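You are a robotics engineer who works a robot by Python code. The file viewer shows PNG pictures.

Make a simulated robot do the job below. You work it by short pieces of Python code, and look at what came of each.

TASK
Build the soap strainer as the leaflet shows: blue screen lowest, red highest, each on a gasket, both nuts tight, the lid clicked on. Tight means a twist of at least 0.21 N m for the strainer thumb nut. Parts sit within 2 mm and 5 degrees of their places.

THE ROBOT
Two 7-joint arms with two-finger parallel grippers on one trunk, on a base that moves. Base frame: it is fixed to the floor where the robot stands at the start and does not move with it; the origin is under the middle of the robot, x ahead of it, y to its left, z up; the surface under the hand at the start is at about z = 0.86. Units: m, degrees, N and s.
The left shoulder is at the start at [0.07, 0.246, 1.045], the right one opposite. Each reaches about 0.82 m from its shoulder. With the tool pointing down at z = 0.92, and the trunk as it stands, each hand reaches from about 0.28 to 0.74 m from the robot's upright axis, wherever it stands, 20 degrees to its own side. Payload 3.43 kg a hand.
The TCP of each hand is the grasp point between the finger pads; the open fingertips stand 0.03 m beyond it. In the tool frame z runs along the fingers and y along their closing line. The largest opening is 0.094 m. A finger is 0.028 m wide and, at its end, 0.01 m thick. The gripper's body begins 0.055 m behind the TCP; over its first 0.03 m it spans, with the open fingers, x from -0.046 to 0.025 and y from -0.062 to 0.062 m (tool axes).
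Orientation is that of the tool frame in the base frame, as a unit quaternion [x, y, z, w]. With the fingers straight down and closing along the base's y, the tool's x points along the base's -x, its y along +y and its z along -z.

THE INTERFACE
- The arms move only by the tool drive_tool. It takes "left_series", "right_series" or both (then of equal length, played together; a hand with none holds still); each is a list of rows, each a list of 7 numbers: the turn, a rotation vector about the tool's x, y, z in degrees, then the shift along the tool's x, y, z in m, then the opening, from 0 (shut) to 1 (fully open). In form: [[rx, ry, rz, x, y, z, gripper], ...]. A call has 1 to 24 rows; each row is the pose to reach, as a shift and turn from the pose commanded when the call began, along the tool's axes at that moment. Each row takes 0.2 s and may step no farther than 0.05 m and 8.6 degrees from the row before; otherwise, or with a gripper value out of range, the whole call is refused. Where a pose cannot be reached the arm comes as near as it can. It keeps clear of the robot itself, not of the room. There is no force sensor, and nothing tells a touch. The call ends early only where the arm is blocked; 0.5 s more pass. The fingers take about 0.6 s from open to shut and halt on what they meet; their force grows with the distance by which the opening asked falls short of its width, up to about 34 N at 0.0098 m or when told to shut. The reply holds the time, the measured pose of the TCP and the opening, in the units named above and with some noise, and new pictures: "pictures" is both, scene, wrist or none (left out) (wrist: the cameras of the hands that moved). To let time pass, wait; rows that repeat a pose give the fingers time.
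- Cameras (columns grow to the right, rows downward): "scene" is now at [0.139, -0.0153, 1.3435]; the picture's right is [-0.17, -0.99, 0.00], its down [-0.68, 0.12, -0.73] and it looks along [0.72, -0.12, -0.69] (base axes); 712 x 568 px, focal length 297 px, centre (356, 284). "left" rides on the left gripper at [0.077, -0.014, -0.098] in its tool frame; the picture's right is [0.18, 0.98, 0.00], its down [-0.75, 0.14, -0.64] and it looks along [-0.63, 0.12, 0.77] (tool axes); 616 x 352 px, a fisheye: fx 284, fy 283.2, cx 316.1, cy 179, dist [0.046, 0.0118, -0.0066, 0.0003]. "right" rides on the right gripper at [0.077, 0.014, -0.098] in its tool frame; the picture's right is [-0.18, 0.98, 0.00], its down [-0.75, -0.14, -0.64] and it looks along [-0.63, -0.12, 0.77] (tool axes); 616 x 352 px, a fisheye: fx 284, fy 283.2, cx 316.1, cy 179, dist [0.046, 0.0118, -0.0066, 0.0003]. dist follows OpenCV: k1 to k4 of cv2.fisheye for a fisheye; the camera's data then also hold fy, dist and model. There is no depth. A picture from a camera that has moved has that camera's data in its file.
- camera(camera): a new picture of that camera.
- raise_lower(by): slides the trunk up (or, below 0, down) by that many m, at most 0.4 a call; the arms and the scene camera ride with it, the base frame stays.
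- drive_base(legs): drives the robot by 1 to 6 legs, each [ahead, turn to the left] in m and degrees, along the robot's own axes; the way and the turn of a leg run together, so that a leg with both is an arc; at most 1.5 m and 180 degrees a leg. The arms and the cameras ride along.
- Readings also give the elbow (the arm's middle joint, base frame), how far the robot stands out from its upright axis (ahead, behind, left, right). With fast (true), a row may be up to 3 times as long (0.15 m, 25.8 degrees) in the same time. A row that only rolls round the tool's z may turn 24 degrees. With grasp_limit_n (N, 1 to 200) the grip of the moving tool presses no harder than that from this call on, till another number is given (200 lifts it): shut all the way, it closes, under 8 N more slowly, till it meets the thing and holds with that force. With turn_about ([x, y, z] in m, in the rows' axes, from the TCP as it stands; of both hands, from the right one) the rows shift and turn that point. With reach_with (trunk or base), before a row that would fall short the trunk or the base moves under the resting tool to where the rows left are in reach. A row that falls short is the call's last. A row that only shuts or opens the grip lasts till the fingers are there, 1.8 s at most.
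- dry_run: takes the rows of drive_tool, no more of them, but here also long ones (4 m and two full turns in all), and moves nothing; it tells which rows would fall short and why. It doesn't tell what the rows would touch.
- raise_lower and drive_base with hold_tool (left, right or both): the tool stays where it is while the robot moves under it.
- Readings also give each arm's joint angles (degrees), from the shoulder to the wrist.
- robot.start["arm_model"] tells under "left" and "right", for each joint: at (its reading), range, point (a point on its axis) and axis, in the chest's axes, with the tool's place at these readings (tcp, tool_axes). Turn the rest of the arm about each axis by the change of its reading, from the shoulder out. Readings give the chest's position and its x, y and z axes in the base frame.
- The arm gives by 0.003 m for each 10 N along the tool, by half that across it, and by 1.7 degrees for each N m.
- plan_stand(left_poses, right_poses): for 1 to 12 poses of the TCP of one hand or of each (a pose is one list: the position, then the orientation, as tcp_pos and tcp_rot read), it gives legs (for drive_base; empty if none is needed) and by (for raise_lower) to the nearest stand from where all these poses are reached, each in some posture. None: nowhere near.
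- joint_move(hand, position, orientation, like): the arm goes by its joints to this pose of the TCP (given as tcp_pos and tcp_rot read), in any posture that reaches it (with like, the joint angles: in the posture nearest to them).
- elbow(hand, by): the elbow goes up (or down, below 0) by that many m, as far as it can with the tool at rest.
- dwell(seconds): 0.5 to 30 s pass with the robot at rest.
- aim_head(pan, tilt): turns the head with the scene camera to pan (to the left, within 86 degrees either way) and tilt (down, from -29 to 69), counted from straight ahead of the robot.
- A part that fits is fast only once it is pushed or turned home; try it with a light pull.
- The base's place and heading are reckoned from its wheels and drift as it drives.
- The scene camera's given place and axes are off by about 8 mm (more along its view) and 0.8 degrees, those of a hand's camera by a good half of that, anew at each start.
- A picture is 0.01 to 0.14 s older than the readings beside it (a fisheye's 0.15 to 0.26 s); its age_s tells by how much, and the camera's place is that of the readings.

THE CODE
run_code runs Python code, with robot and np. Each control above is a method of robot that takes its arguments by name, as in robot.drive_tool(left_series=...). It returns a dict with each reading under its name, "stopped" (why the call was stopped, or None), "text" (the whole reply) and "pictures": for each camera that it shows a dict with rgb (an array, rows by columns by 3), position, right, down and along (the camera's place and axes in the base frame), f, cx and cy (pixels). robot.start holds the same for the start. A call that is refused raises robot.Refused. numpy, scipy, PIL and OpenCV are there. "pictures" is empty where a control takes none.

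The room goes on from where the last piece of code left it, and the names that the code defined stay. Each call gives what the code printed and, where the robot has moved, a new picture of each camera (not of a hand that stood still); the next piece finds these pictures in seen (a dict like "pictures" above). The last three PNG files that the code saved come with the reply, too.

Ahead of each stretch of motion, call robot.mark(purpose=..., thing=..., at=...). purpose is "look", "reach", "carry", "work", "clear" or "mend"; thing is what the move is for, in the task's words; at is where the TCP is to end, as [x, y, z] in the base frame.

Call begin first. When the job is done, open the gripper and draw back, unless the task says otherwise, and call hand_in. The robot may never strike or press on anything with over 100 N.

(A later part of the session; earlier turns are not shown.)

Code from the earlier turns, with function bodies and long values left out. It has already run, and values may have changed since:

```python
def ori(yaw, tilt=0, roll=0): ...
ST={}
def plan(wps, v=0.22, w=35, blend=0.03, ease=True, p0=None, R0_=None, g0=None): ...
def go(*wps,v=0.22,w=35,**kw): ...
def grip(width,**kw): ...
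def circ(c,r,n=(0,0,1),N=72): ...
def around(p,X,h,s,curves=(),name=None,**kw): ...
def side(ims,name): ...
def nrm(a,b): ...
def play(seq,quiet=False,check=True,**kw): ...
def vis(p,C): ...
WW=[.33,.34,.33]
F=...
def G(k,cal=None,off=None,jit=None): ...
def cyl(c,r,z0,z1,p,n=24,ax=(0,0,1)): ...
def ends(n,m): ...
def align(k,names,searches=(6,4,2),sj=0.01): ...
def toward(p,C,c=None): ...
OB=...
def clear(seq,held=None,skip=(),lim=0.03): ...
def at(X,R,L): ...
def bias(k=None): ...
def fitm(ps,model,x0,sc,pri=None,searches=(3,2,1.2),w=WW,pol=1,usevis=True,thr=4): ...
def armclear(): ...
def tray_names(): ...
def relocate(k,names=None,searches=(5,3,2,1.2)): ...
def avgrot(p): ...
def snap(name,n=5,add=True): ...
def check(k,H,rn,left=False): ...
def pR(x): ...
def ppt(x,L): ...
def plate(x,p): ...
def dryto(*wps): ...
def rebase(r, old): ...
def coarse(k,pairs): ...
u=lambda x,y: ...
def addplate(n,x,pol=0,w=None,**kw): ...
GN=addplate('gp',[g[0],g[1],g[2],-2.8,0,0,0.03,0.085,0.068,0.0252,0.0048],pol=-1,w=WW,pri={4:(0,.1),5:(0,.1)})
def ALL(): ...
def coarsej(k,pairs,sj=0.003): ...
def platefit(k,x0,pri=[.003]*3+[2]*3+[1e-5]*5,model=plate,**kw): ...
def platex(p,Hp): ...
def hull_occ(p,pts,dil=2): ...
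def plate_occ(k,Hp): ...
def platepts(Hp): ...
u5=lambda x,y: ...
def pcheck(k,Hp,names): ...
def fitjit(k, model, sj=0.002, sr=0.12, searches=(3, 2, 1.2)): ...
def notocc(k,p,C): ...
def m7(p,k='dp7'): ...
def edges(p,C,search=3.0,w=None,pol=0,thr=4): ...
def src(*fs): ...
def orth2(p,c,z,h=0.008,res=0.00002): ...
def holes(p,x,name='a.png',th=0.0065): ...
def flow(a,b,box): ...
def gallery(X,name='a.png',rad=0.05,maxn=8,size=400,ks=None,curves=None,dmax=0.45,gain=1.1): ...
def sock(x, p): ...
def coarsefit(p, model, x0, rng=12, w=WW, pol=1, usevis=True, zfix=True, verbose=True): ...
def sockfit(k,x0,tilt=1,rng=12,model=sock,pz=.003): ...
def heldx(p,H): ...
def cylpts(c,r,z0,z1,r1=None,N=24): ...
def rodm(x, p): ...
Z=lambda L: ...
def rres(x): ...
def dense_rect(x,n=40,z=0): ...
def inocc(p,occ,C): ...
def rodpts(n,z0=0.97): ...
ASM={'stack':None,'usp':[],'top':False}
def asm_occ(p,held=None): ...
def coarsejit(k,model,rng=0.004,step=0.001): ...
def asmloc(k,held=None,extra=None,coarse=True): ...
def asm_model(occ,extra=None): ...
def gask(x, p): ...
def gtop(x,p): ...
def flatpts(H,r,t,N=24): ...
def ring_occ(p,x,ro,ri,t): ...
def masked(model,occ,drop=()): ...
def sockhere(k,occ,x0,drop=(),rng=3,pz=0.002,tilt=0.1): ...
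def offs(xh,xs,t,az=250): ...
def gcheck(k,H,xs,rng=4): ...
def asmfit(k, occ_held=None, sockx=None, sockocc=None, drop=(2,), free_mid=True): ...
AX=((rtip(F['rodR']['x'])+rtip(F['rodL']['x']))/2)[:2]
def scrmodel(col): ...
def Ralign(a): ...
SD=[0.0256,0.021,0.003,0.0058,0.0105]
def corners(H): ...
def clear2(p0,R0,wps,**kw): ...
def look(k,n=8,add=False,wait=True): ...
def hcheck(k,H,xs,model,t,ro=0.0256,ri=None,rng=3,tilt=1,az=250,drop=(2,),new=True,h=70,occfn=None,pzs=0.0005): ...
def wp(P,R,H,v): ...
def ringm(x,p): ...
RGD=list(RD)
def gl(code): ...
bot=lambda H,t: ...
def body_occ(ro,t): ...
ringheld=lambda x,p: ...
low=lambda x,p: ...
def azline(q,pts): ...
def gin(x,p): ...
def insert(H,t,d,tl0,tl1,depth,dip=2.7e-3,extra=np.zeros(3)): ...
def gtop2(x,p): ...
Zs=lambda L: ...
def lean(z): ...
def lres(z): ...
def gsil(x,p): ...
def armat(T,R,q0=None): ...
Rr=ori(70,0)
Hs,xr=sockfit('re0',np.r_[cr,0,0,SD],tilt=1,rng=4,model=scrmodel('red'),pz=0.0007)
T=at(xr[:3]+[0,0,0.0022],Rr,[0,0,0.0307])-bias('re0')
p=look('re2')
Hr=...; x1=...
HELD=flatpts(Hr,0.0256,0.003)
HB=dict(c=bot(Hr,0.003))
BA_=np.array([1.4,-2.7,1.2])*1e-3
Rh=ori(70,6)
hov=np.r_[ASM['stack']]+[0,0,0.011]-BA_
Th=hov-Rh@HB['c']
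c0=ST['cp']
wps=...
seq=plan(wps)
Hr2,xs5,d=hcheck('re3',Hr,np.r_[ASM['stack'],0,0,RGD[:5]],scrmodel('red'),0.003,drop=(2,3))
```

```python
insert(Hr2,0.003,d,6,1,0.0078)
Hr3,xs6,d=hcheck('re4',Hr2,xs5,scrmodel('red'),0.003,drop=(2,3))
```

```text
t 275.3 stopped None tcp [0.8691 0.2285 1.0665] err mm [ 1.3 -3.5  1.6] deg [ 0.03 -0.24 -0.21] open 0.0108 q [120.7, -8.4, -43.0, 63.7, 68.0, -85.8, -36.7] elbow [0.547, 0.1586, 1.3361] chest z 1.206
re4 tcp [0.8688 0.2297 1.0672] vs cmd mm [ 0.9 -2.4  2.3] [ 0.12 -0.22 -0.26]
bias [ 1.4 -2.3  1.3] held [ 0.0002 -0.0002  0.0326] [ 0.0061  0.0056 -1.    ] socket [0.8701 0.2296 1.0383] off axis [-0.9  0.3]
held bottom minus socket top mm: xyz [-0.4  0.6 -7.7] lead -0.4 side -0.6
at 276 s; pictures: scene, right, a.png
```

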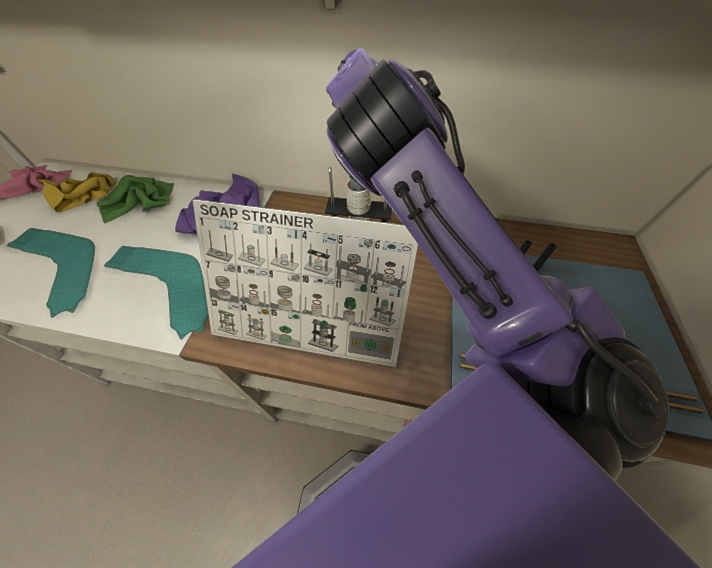

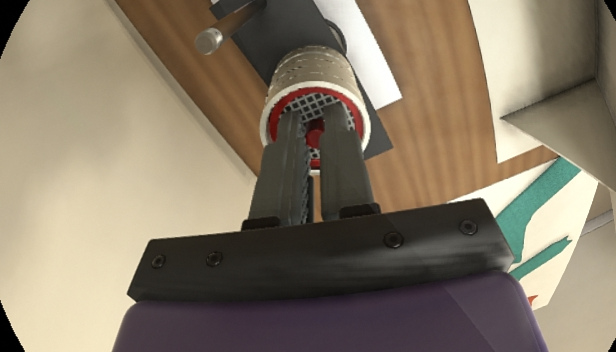

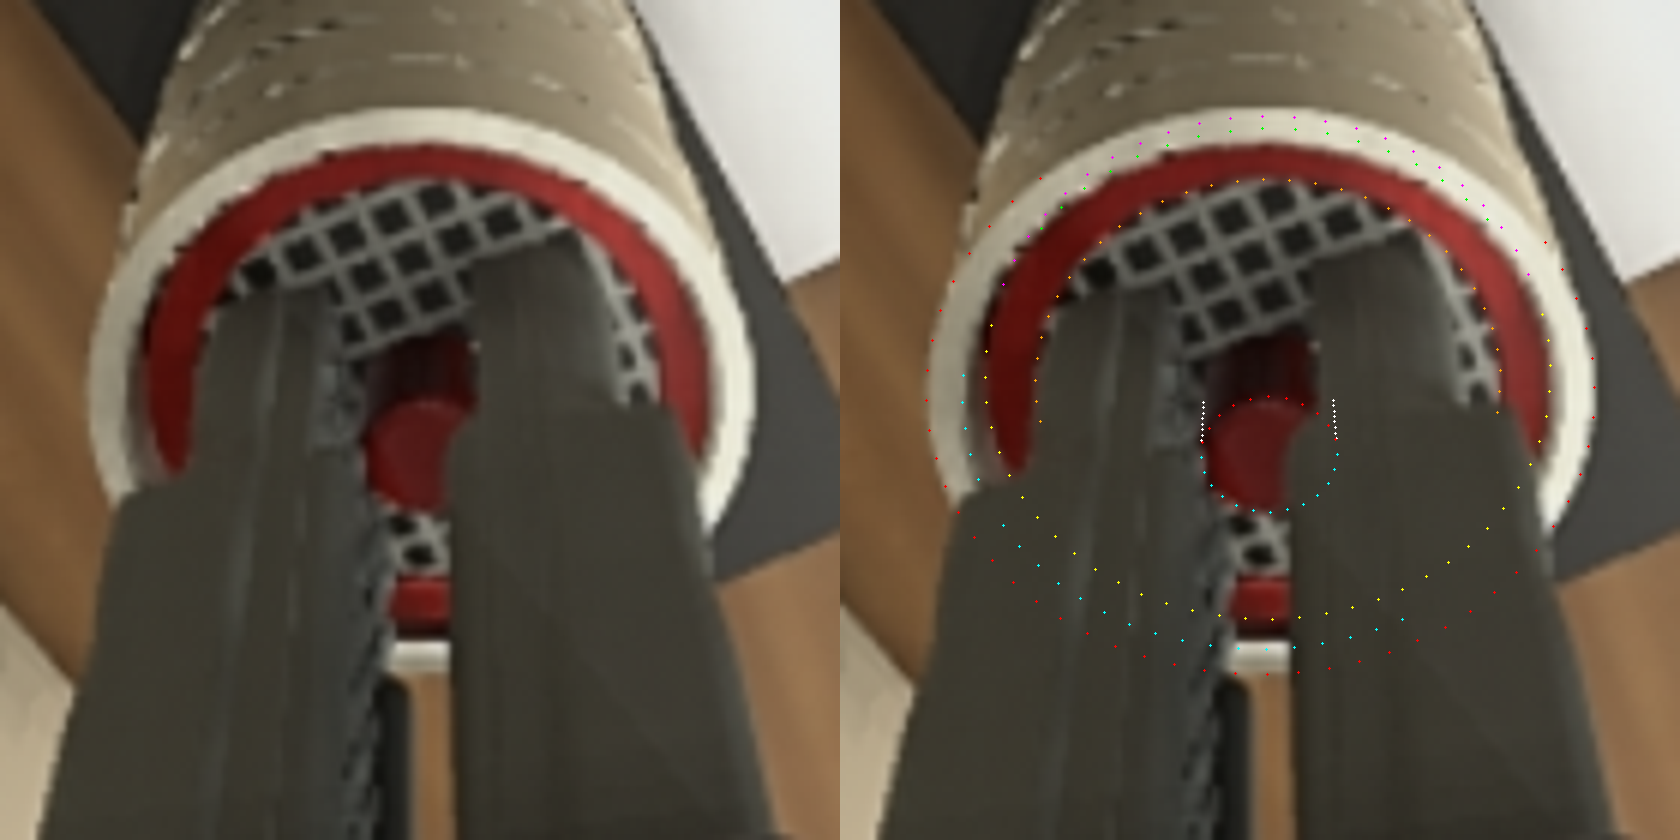

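```python
robot.mark(purpose='clear',thing='red screen',at=list(ST['p']))
grip(0.017)
HELD=None
p=look('re5')
p,m=asmloc('re5',None)
xs7,mm=sockhere('re5',np.zeros((352,616),bool),xs6,drop=(2,3),rng=2,pz=0.0005)
def redin(x,p):
    o=scrmodel('red')(x,p); n=nrm(x[3],x[4]); c=np.array(x[:3])
    return [o[0],o[3],o[4],o[5],o[6]]
xr_=fitm([p],redin,np.r_[xs7[:2],xs7[2]-0.005,0,0,SD],[1e-3]*3+[1,1]+[1e-3]*5,pri=[.001,.001,.003,1,1]+[1e-5]*5)
print('screen top under rim',(xs7[2]-xr_[2])*1000,'ring off axis',(xs7[:2]-AX)*1000,'screen off',(xr_[:2]-AX)*1000)
ch=np.array(F['hop']['x'][:3])
gallery(ch-[0,0,0.025],'b.png',0.055,8,dmax=0.4,gain=1.6)
```

```text
t 276.4 stopped None tcp [0.8692 0.2294 1.0672] err mm [ 1.4 -2.6  2.3] deg [-0.04 -0.14 -0.36] open 0.0168 q [120.7, -8.5, -43.0, 63.7, 67.9, -85.9, -36.6] elbow [0.547, 0.1586, 1.3361] chest z 1.2059
re5 tcp [0.869  0.2302 1.0674] vs cmd mm [ 1.1 -1.8  2.5] [ 0.12 -0.21 -0.26]
coarse jit mm [ 0.  0. -1.]
jit [ 0.0002 -0.0005 -0.0018  0.0636  0.1397 -0.0339] sd [0.0002 0.0001 0.0004 0.0821 0.0774 0.0917] [(38, 0.1), (14, 0.14), (32, 0.46), (38, 0.28), (0, 0)]
true-cmd mm [ 1.4 -2.3  0.7]
coarse px [-0.5  0. ] mm [ 0.2 -0.1  0. ] score 63.4
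fit [0.8703 0.2297 1.0382 0.0066 0.0077 0.0295 0.0263 0.0208 0.0125 0.0231] sd [0.0001 0.0001 0.0003 0.0993 0.098  0.     0.     0.     0.     0.    ] n 59 med 0.28 inl 0.73
fit [ 0.8696  0.2299  1.034  -0.0877 -0.1321  0.0256  0.021   0.003   0.0058  0.0105] sd [0.0003 0.0003 0.0006 0.8097 0.5455 0.     0.     0.     0.     0.    ] n 37 med 0.21 inl 0.95
screen top under rim 4.262362458965052 ring off axis [-0.7275  0.3589] screen off [-1.4499  0.5632]
[('re0', np.float64(0.203), 44), ('r1b', np.float64(0.249), 29), ('cup_grip', np.float64(0.25), 40), ('cup_at', np.float64(0.251), 40), ('bl2', np.float64(0.261), 30), ('bl3', np.float64(0.261), 30), ('dp0', np.float64(0.263), 70), ('bl1', np.float64(0.265), 31)]
at 277 s; pictures: scene, right, b.png
```

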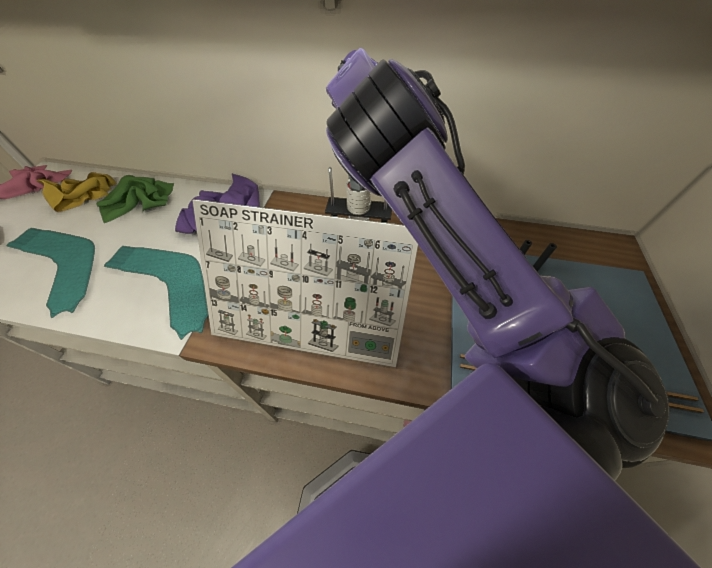

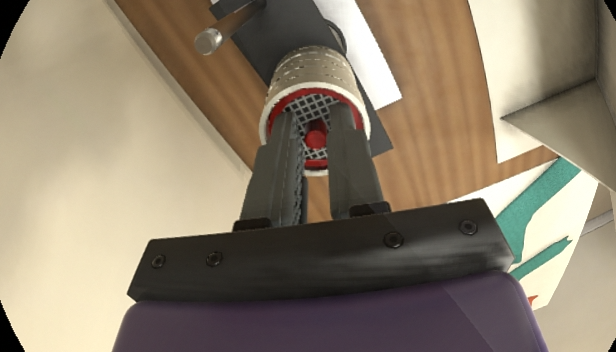

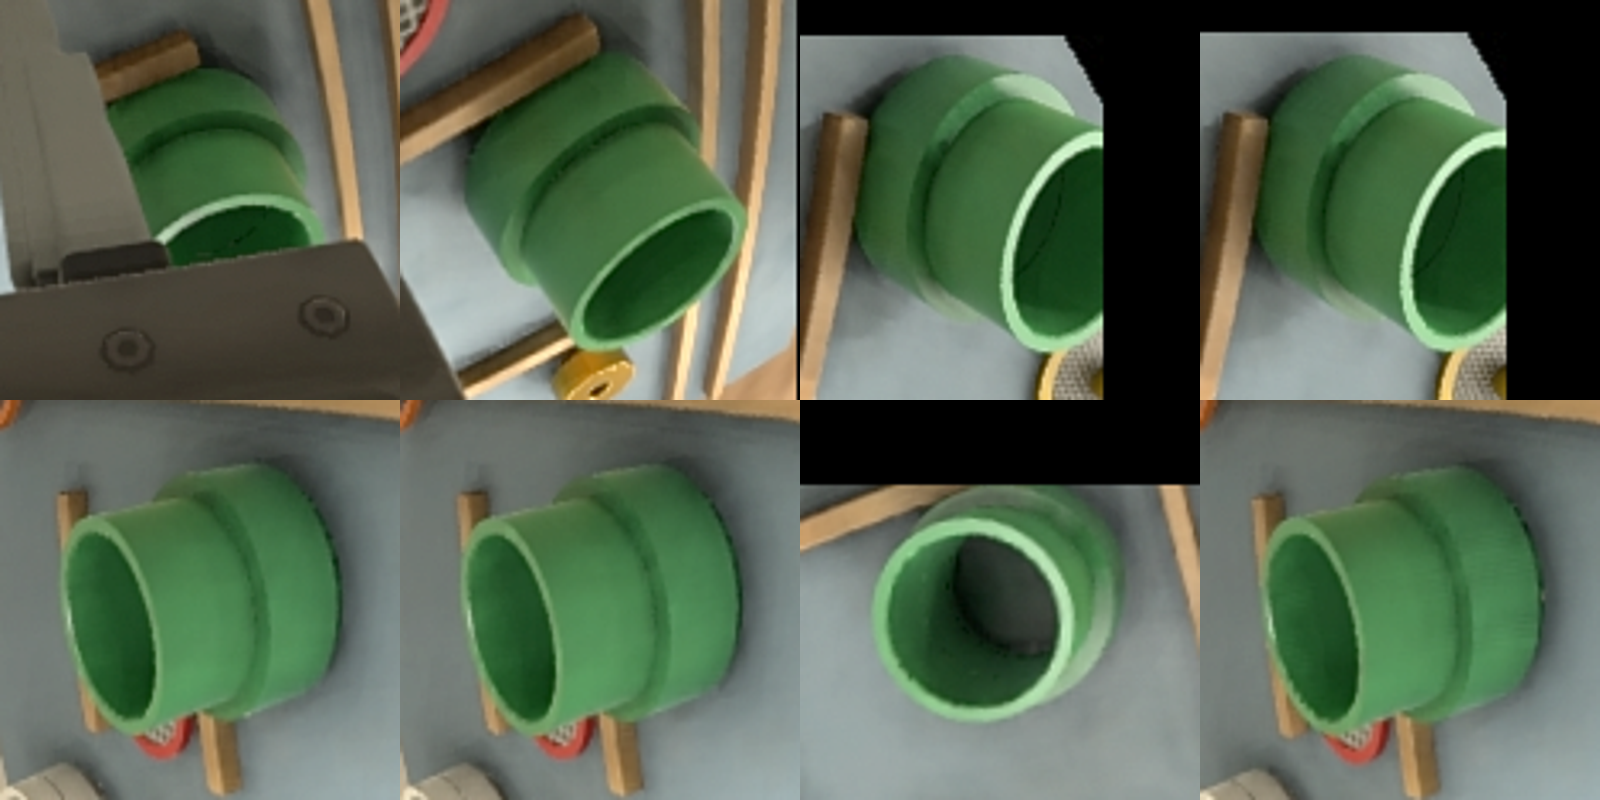

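```python
ASM['stack']=xs7[:3].copy()
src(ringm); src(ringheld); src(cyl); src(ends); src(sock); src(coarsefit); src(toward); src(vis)
WG=[-0.6,1,-0.5]
def hopm(x,p):
    # x: top centre, tilts, neck r_out, r_in, base r, depth of shoulder, depth of base's bottom
    n=nrm(x[3],x[4]); c=np.array(x[:3]); ro,ri,rb,hs,hb=x[5:10]; out=[]
    v=p['position']-c; v-=n*(v@n); v/=np.linalg.norm(v)
    T=circ(c,ro,n,60); tw=(T-c)@v/ro; f=np.sum((p['position']-T)*(T-c),1)>0
    out.append((T,f&(tw>0.4),dict(w=WW,pol=-1,thr=6)))
    out.append((T,~f&(tw<-0.0),dict(w=WG,pol=-1,thr=5)))
    I=circ(c,ri,n,60); out.append((I,np.ones(61,bool),dict(w=WW,pol=1,thr=6)))
    occ=hull_occ(p,np.r_[T,T-n*hs],2)
    out.append((cyl(c-n*hs,ro,hs*0.45,hs-0.002,p,10,n),ends(10,2),dict(w=WG,pol=-1,thr=5)))
    S=circ(c-n*hs,rb,n,60); fs=np.sum((p['position']-S)*(S-c+n*hs),1)>0
    out.append((S,~fs&~inocc(p,occ,S),dict(w=WG,pol=-1,thr=5)))
    B=circ(c-n*hb,rb,n,60); fb=np.sum((p['position']-B)*(B-c+n*hb),1)>0
    out.append((B,fb&(tw>0.3),dict(w=WG,pol=-1,thr=5)))
    out.append((cyl(c-n*hb,rb,0.002,hb-hs-0.002,p,10,n),ends(10,2),dict(w=WG,pol=-1,thr=5)))
    return out
ks=['r1b','cup_grip','bl2','dp0','re0','bl1']
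xh=np.r_[ch,0,0,0.024,0.0213,0.0295,0.027,0.0445]
side([around(G(k),ch-[0,0,0.025],64,3.2,[C[k_] for C,k_,o in hopm(xh,G(k)) if k_.sum()>1],gain=1.6) for k in ks[:4]],'a.png')
```

```text
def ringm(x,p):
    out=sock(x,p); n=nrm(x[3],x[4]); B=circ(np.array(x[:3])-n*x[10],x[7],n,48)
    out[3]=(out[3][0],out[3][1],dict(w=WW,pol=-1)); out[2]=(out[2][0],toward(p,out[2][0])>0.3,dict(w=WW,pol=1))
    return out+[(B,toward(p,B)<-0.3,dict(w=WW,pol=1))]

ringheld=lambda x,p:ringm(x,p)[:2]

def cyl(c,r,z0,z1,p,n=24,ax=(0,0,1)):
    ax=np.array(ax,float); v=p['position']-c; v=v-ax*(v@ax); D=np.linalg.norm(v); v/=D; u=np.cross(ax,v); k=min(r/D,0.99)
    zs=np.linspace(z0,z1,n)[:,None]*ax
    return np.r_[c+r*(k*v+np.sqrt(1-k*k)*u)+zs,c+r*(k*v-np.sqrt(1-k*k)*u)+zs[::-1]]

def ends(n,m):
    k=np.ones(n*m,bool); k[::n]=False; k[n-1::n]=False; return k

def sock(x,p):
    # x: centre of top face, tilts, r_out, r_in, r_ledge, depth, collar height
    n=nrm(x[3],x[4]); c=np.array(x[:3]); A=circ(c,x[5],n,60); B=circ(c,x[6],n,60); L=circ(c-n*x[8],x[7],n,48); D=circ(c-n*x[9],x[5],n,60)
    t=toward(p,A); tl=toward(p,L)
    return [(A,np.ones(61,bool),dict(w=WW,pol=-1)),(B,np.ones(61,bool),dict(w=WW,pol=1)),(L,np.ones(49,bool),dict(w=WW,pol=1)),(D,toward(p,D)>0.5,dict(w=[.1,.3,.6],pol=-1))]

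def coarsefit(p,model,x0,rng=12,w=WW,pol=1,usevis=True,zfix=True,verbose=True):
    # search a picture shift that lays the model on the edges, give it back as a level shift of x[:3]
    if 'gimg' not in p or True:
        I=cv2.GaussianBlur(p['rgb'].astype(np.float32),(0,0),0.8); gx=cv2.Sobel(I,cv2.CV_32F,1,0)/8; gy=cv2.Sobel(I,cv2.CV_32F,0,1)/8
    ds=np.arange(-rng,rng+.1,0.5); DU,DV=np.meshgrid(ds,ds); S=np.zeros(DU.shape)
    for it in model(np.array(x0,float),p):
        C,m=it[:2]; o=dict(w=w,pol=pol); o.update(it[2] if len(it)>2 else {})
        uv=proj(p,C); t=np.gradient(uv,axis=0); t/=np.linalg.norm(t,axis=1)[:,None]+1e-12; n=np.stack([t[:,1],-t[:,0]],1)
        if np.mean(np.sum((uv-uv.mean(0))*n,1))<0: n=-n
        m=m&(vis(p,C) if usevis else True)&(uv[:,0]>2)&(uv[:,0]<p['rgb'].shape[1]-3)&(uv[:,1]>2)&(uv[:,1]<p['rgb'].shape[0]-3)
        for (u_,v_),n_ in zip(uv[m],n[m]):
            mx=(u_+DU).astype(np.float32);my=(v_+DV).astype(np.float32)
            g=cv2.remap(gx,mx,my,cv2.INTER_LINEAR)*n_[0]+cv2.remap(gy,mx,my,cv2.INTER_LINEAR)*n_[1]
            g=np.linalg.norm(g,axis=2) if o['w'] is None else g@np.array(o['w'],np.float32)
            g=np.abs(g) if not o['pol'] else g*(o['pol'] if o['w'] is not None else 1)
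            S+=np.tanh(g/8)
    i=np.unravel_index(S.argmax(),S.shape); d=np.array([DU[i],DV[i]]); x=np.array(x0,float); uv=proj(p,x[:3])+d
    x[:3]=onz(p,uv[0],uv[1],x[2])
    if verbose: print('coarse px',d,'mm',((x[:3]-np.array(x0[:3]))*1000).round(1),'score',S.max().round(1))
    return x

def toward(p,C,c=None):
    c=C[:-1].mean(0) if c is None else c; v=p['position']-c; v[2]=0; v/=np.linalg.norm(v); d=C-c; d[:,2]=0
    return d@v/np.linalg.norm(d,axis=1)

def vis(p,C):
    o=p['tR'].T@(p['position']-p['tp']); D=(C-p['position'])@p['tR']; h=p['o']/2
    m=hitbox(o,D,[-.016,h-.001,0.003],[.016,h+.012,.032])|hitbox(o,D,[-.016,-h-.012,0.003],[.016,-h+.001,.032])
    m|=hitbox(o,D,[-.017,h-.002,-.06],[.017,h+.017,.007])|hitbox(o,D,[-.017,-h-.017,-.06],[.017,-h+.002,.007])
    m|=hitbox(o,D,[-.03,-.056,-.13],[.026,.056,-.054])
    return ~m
at 277 s; pictures: a.png
```

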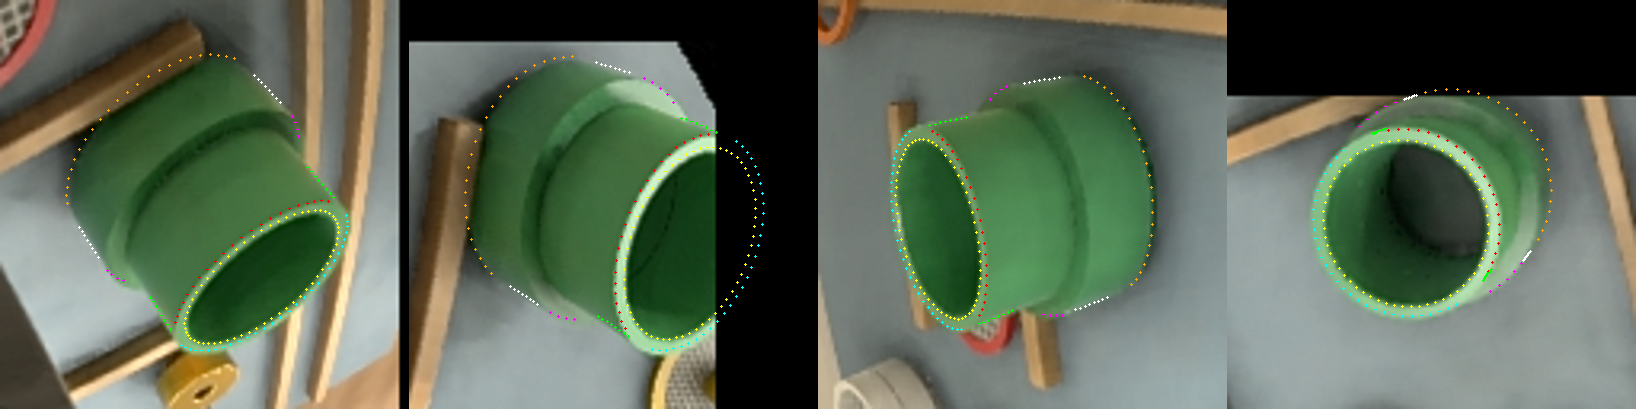

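```python
def hopm2(x,p):
    o=hopm(x,p); n=nrm(x[3],x[4]); c=np.array(x[:3]); v=p['position']-c; v-=n*(v@n); v/=np.linalg.norm(v)
    S=circ(c-n*x[8],x[7],n,60); o.append((S,(S-c)@v/x[7]>0.3,dict(w=WW,pol=0,thr=5)))
    return o
for ks_ in (['r1b','cup_grip','bl2','dp0','re0'],['r1b','bl2']):
    xh2=fitm([G(k) for k in ks_],hopm2,xh,[1e-3]*3+[1,1]+[1e-3]*5,pri=[.003,.003,.003,.05,.05]+[.003]*5,searches=(2,1.5,1.2))
side([around(G(k),ch-[0,0,0.025],50,4.2,[C[k_] for C,k_,o in hopm2(xh2,G(k)) if k_.sum()>1],gain=1.6) for k in ks[:4]],'a.png')
```

```text
fit [ 0.5728 -0.2627  0.9206 -0.0083  0.0167  0.0244  0.0211  0.0291  0.0249  0.0457] sd [0.     0.0001 0.     0.0468 0.0466 0.     0.     0.0001 0.0001 0.0002] n 618 med 0.31 inl 0.75
fit [ 0.5726 -0.2622  0.9206  0.0091 -0.0059  0.0243  0.021   0.0291  0.025   0.0455] sd [0.0001 0.0001 0.     0.0475 0.0473 0.0001 0.0001 0.0001 0.0001 0.0002] n 315 med 0.2 inl 0.87
at 277 s; pictures: a.png
```

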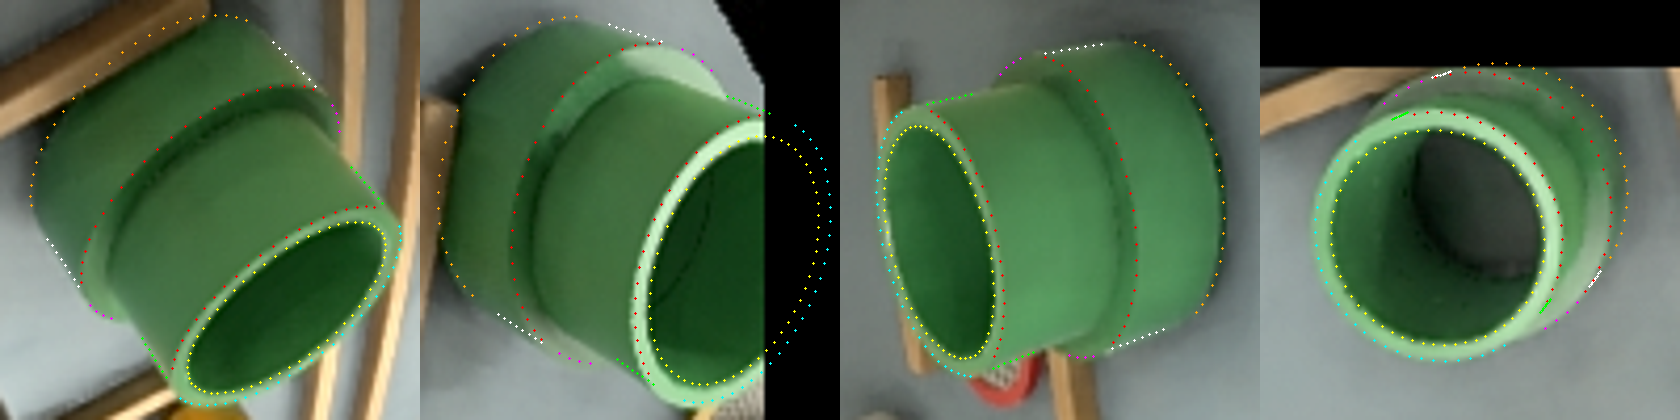

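```python
HD=[0.0243,0.021,0.0292,0.025,0.0455]; ch=np.array([0.5727,-0.2625,0.9206])
Rr=ori(70,0)
Tg=at(ch,Rr,[0,0,0.010])-np.array([-0.0018,-0.0014,0.0003]); Th=Tg+[0,0,0.032]
c0=ST['cp']
wps=[(c0+[0,0,0.06],ori(70,0),None,0.12),((0.825,0.09,1.132),None,0.04),((0.66,-0.17,1.06),Rr,0.066),(Th+[0.004,0.006,0.03],Rr,0.066),(Th,Rr,0.066,0.12)]
seq=plan(wps); clear(seq,skip=('mat',)); armat(Tg,Rr)
robot.mark(purpose='reach',thing='green hopper',at=list(Tg))
play(seq)
p=look('ho0',add=True)
align('ho0',GN+['hop','sp2','sp2b','sp3','sp3b','lid','nut1'],searches=(5,3,2),sj=0.003)
print(bias('ho0'))
Hh,xh=sockfit('ho0',np.r_[ch,0,0,HD],tilt=0.3,rng=4,model=hopm2,pz=0.0007)
p=G('ho0'); side([around(p,xh[:3]-[0,0,0.02],80,5,[C[k_] for C,k_,o in hopm2(xh,p) if k_.sum()>1],gain=1.4)],'a.png')
```

```text
rows 20 clearances mm [(1, 'stack', 'fingers', 0), (15, 'hop', 'fingers', 19), (24, 'rodR', 'fingers', 4)]
[  97.9   20.8  -74.2  130.6  121.   -84.4 -154.4] 0.0 elbow [0.6482 0.0468 1.2318] leaflet axis clearance 118
t 281.4 stopped None tcp [ 0.5728 -0.2604  0.9618] err mm [-1.7  0.7 -0.5] deg [-0.09 -0.07  0.05] open 0.066 q [157.3, 25.8, -87.1, 132.5, 56.8, -34.0, -149.9] elbow [0.546, -0.0796, 1.4343] chest z 1.2058
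ho0 tcp [ 0.5733 -0.2605  0.9617] vs cmd mm [-1.2  0.6 -0.6] [ 0.01 -0.06 -0.15]
align ho0 [ 0.8 -1.2 -0.4] [('gp', 49, 0.06), ('gpB', 35, 0.14), ('gpR', 21, 0.19), ('hop', 49, 0.14), ('sp3', 12, 0.45), ('sp3b', 18, 0.14)]
[-0.0005 -0.0006 -0.001 ]
coarse px [-0.5 -0.5] mm [ 0.1 -0.4  0. ] score 122.7
fit [ 0.5725 -0.2632  0.9211 -0.113  -0.1178  0.0243  0.021   0.0292  0.025   0.0455] sd [0.0001 0.0001 0.0002 0.1969 0.1833 0.     0.     0.     0.     0.    ] n 124 med 0.1 inl 0.9
in tool [0.0019 0.001  0.0402] [ 0.0026 -0.0008 -1.    ]
at 282 s; pictures: scene, right, a.png
```

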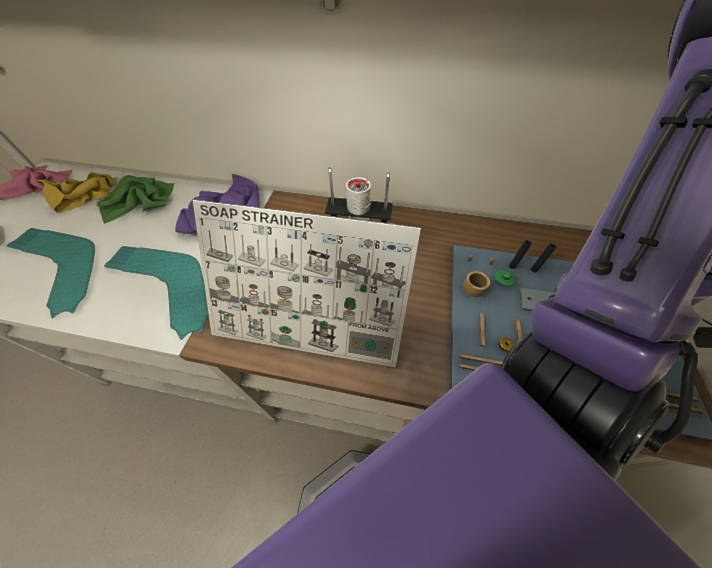

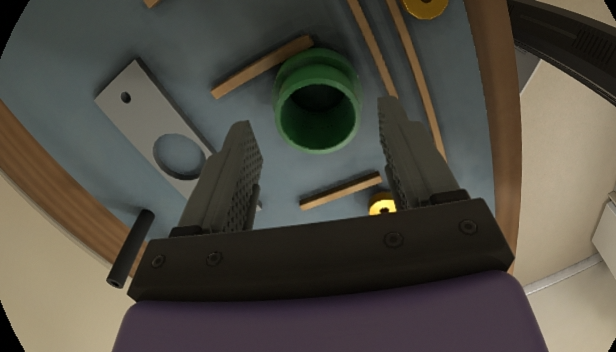

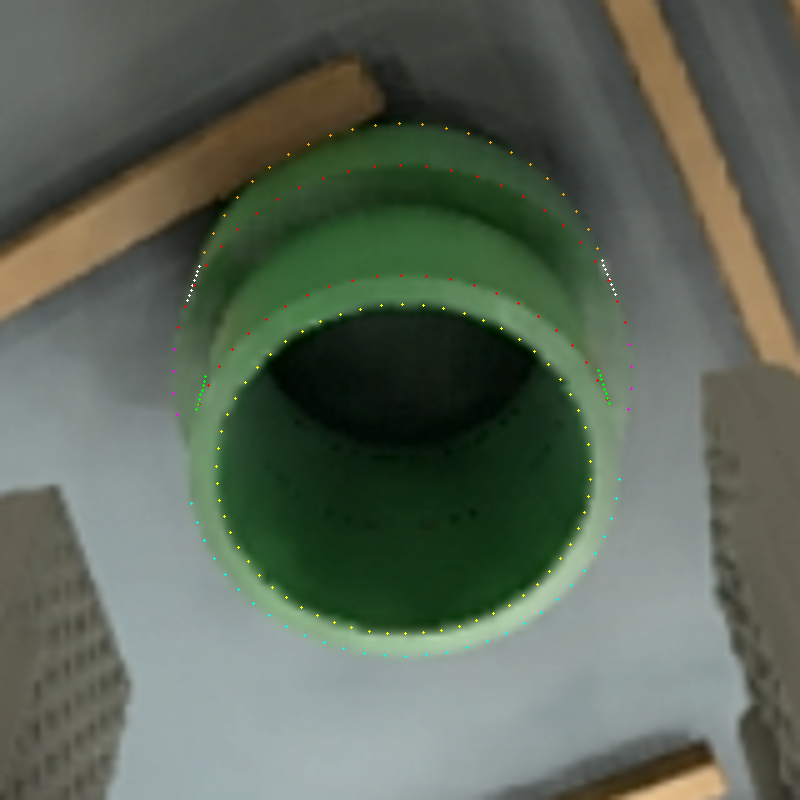

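```python
T=at(xh[:3],Rr,[0,0,0.0105])-bias('ho0')-[0,0,0.0004]
go((T,Rr,0.060,0.06))
grip(0.0,grasp_limit_n=18)
p=look('ho1')
Hh,x1=sockfit('ho1',heldx(p,dict(c=np.array([0,0,0.0105]),n=np.array([0,0,-1.]),dim=np.array(HD))),tilt=1,rng=4,model=hopm2,pz=0.002)
F['hop']['t1']='ho1'
side([around(p,x1[:3]-[0,0,0.02],100,4,[C[k_] for C,k_,o in hopm2(x1,p) if k_.sum()>1],gain=1.4)],'a.png')
OB.pop('hop',None)
HELD=np.r_[flatpts(Hh,0.0243,0.025),flatpts(dict(c=bot(Hh,0.025),n=Hh['n']),0.0292,0.0205),flatpts(dict(c=bot(Hh,0.0455),n=Hh['n']),0.0256,0.0044)]
HB=dict(c=bot(Hh,0.0499)); Rh=ori(70,4)
Th=np.r_[ASM['stack']]+[0,0,0.012]-np.array([1.8,-2.7,1.4])*1e-3-Rh@HB['c']
c0=ST['cp']; print(Th)
wps=[(c0+[0,0,0.04],None,None,0.12),((0.66,-0.17,1.07),None,None),((0.79,0.04,1.135),None,None),((0.805,0.17,1.14),ori(70,2),None),((0.835,0.222,1.138),Rh,None,0.15),(np.r_[Th[:2],1.128],Rh,None,0.12),(Th,Rh,None,0.08)]
seq=plan(wps); clear(seq,held=HELD,skip=('mat',))
```

```text
t 283.3 stopped None tcp [ 0.5725 -0.264   0.9335] err mm [-0.5 -1.4  1.3] deg [ 0.   0.  -0.2] open 0.0596 q [159.7, 31.9, -86.1, 131.0, 57.2, -27.8, -154.0] elbow [0.5566, -0.1091, 1.4196] chest z 1.2058
t 284.3 stopped None tcp [ 0.5727 -0.2641  0.9332] err mm [-0.3 -1.5  1. ] deg [ 0.03  0.16 -0.27] open 0.048 q [159.5, 32.0, -86.0, 130.9, 57.2, -27.9, -153.9] elbow [0.5544, -0.1097, 1.423] chest z 1.2058
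ho1 tcp [ 0.572  -0.2628  0.9328] vs cmd mm [-1.  -0.1  0.6] [ 0.2   0.14 -0.27]
coarse px [0. 0.] mm [-0. -0.  0.] score 104.0
fit [ 0.572  -0.2625  0.9219 -0.1116 -0.2215  0.0243  0.021   0.0292  0.025   0.0455] sd [0.0001 0.0001 0.0002 0.2943 0.2179 0.     0.     0.     0.     0.    ] n 106 med 0.2 inl 0.9
in tool [-0.0002  0.      0.0108] [ 0.003   0.0037 -1.    ]
[0.8668 0.2281 1.1094]
rows 21 clearances mm [(8, 'stack', 'held', 20), (21, 'lamp', 'wrist', 14), (29, 'rodR', 'held', 15)]
at 285 s; pictures: scene, right, a.png
```

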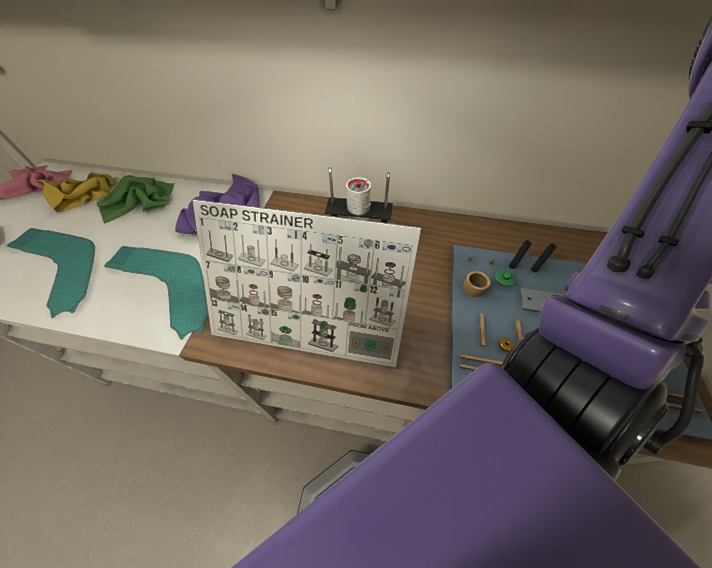

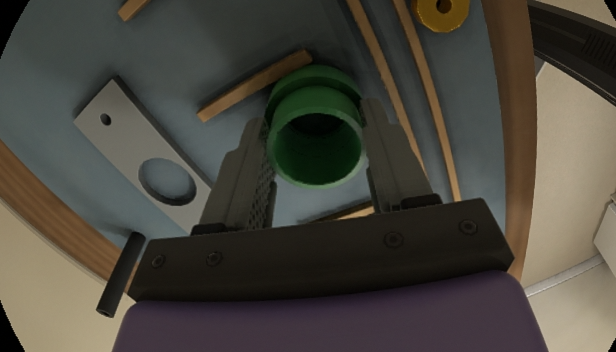

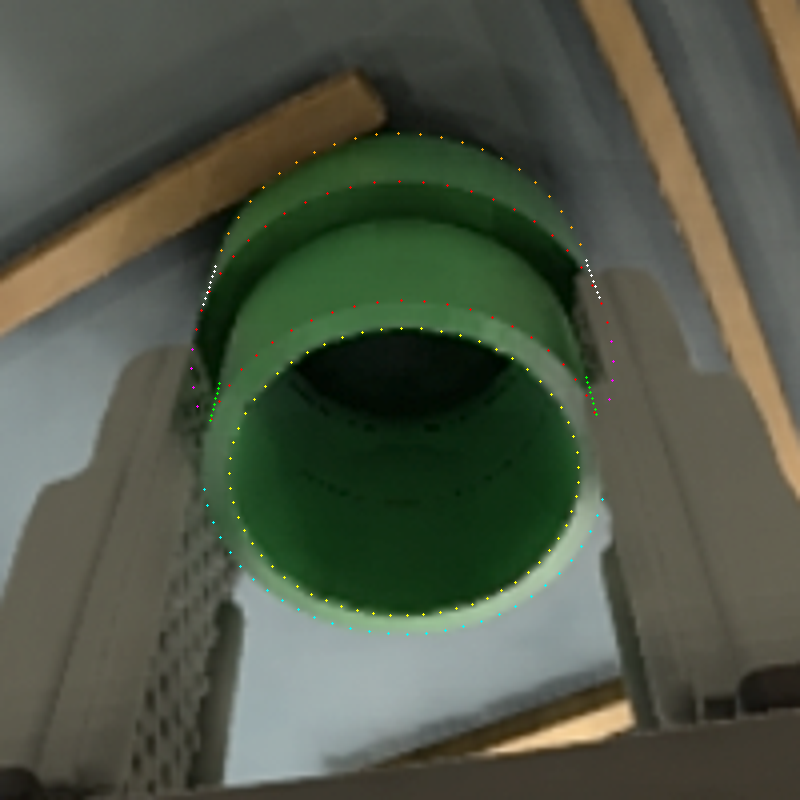

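```python
robot.mark(purpose='carry',thing='green hopper',at=list(Th-[0,0,0.016]))
play(seq); armclear()
def hop_occ(p,x):
    n=nrm(x[3],x[4]); c=np.array(x[:3])
    return hull_occ(p,np.r_[circ(c,x[5],n),circ(c-n*x[8],x[7],n),circ(c-n*x[9],x[7],n),circ(c-n*0.05,0.0256,n)],3)
Hh2,xs8,d=hcheck('ho2',Hh,np.r_[ASM['stack'],0,0,RGD[:5]],hopm2,0.0499,drop=(2,),occfn=hop_occ,h=84)
```

```text
t 289.4 stopped None tcp [0.8679 0.2258 1.111 ] err mm [ 1.1 -2.3  1.6] deg [ 0.1  -0.12 -0.3 ] open 0.048 q [129.0, -4.9, -36.7, 65.2, 60.2, -85.4, -34.9] elbow [0.5403, 0.1355, 1.3696] chest z 1.2038
forearm axis to leaflet mm 218 to lamp 97 q6 -85.4
ho2 tcp [0.8677 0.2261 1.111 ] vs cmd mm [ 0.9 -1.9  1.7] [ 0.13 -0.16 -0.44]
bias [ 1.9 -2.6  1.2] held [-0.0005 -0.      0.0113] [ 0.0074  0.0054 -1.    ] socket [0.8706 0.2295 1.0382] off axis [-0.4  0.2]
held bottom minus socket top mm: xyz [ 0.1  0.8 11.5] lead -0.8 side -0.1
at 290 s; pictures: scene, right, a.png
```

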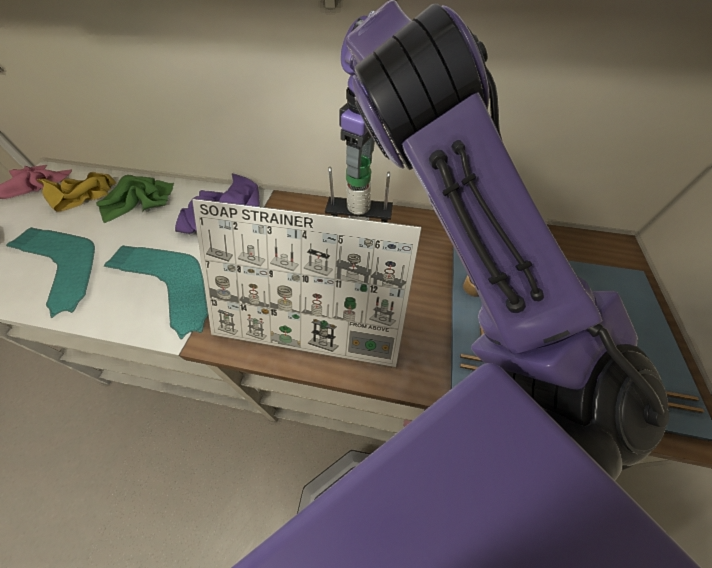

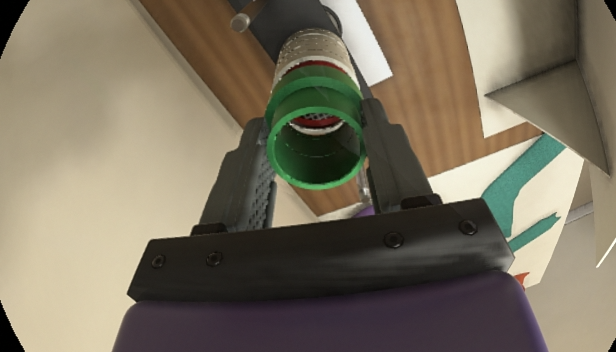

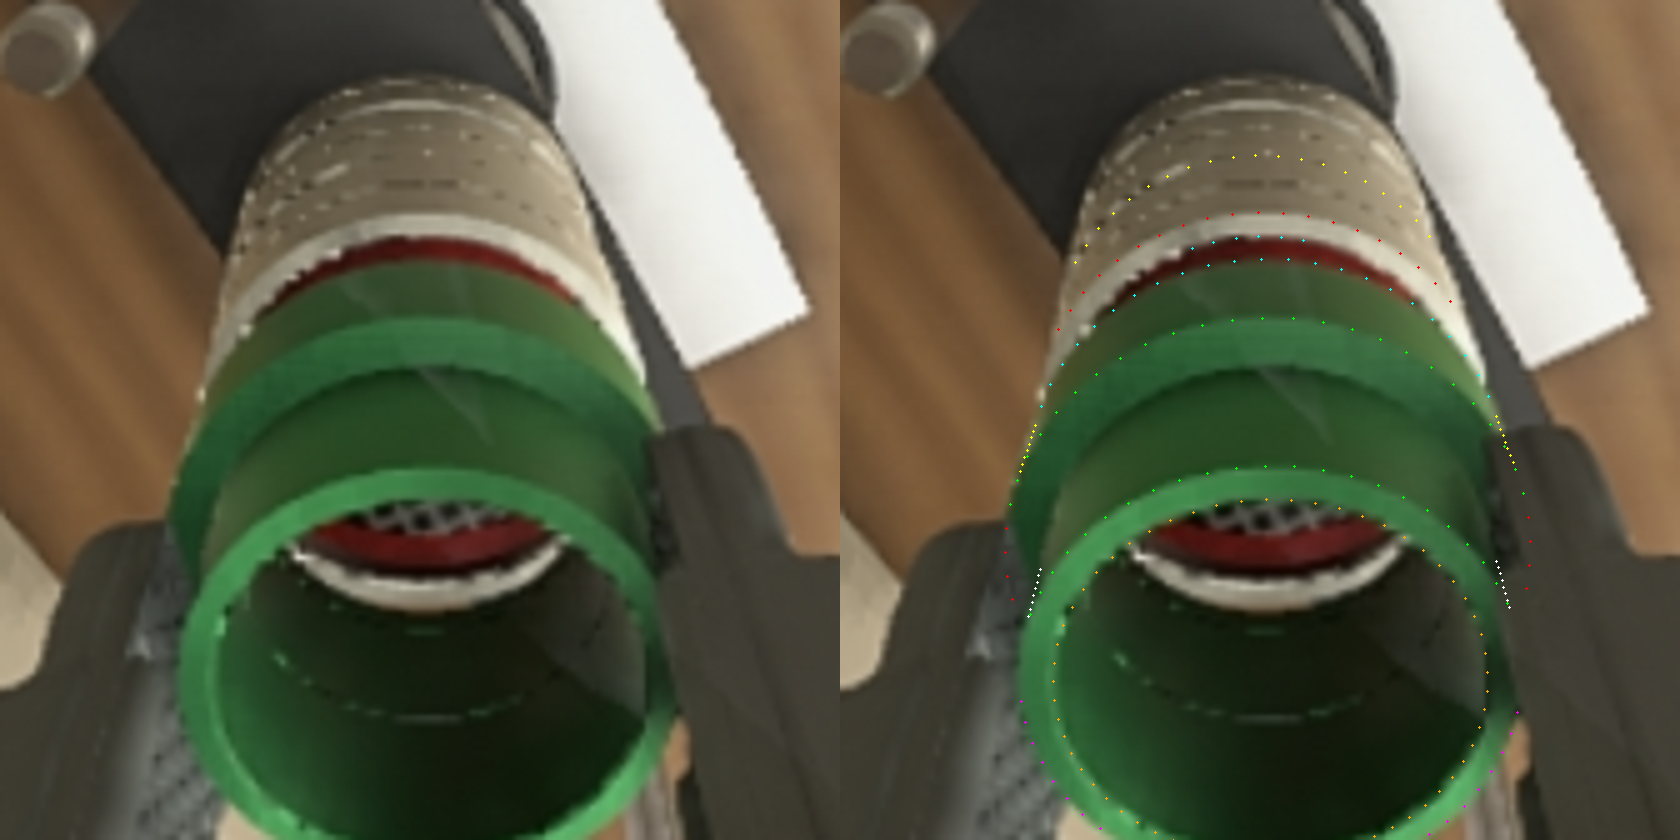

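```python
insert(Hh2,0.0499,d,4,0,0.0042,dip=0.002,extra=np.array([0.0005,0.0,0]))
p=look('ho3')
p,m=asmloc('ho3',HELD)
Hh3,xg=sockfit('ho3',heldx(p,Hh2),tilt=1,rng=2,model=hopm2,pz=0.0007)
n_=nrm(xg[3],xg[4]); b_=xg[:3]-n_*0.0499
print('top',xg[:5],'top off',(xg[:2]-AX)*1000,'bottom off',(b_[:2]-AX)*1000,'depth',(xs8[2]-b_[2])*1000)
side([around(p,xg[:3]-[0,0,0.035],90,4.6,[],gain=1.0),around(p,xg[:3]-[0,0,0.035],90,4.6,[C[k_] for C,k_,o in hopm2(xg,p) if k_.sum()>1],gain=1.0)],'a.png')
```

```text
t 291.4 stopped None tcp [0.8692 0.2291 1.096 ] err mm [ 0.6 -2.1  2.1] deg [ 0.23 -0.12 -0.2 ] open 0.048 q [125.6, -4.5, -36.5, 61.4, 58.8, -88.0, -31.4] elbow [0.5512, 0.1399, 1.3532] chest z 1.2038
ho3 tcp [0.8688 0.229  1.096 ] vs cmd mm [ 0.2 -2.2  2.1] [ 0.45 -0.22 -0.28]
coarse jit mm [ 1.  0. -1.]
jit [ 0.001  -0.0007 -0.0003  0.074   0.0747 -0.0339] sd [0.0002 0.0002 0.0006 0.1133 0.0726 0.1071] [(17, 0.09), (13, 0.13), (10, 0.14), (25, 0.32), (22, 0.44)]
true-cmd mm [ 1.2 -3.   1.7]
coarse px [0. 0.] mm [-0. -0.  0.] score 137.1
fit [ 0.8701  0.2288  1.0843 -0.5689 -0.8384  0.0243  0.021   0.0292  0.025   0.0455] sd [0.0001 0.0001 0.0002 0.1586 0.1465 0.     0.     0.     0.     0.    ] n 150 med 0.25 inl 0.83
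in tool [-0.0005 -0.0001  0.0113] [ 0.0081  0.0042 -1.    ]
top [ 0.8701  0.2288  1.0843 -0.5689 -0.8384] top off [-0.9683 -0.4699] bottom off [-0.4729  0.2603] depth 3.7450955385951445
at 292 s; pictures: scene, right, a.png
```

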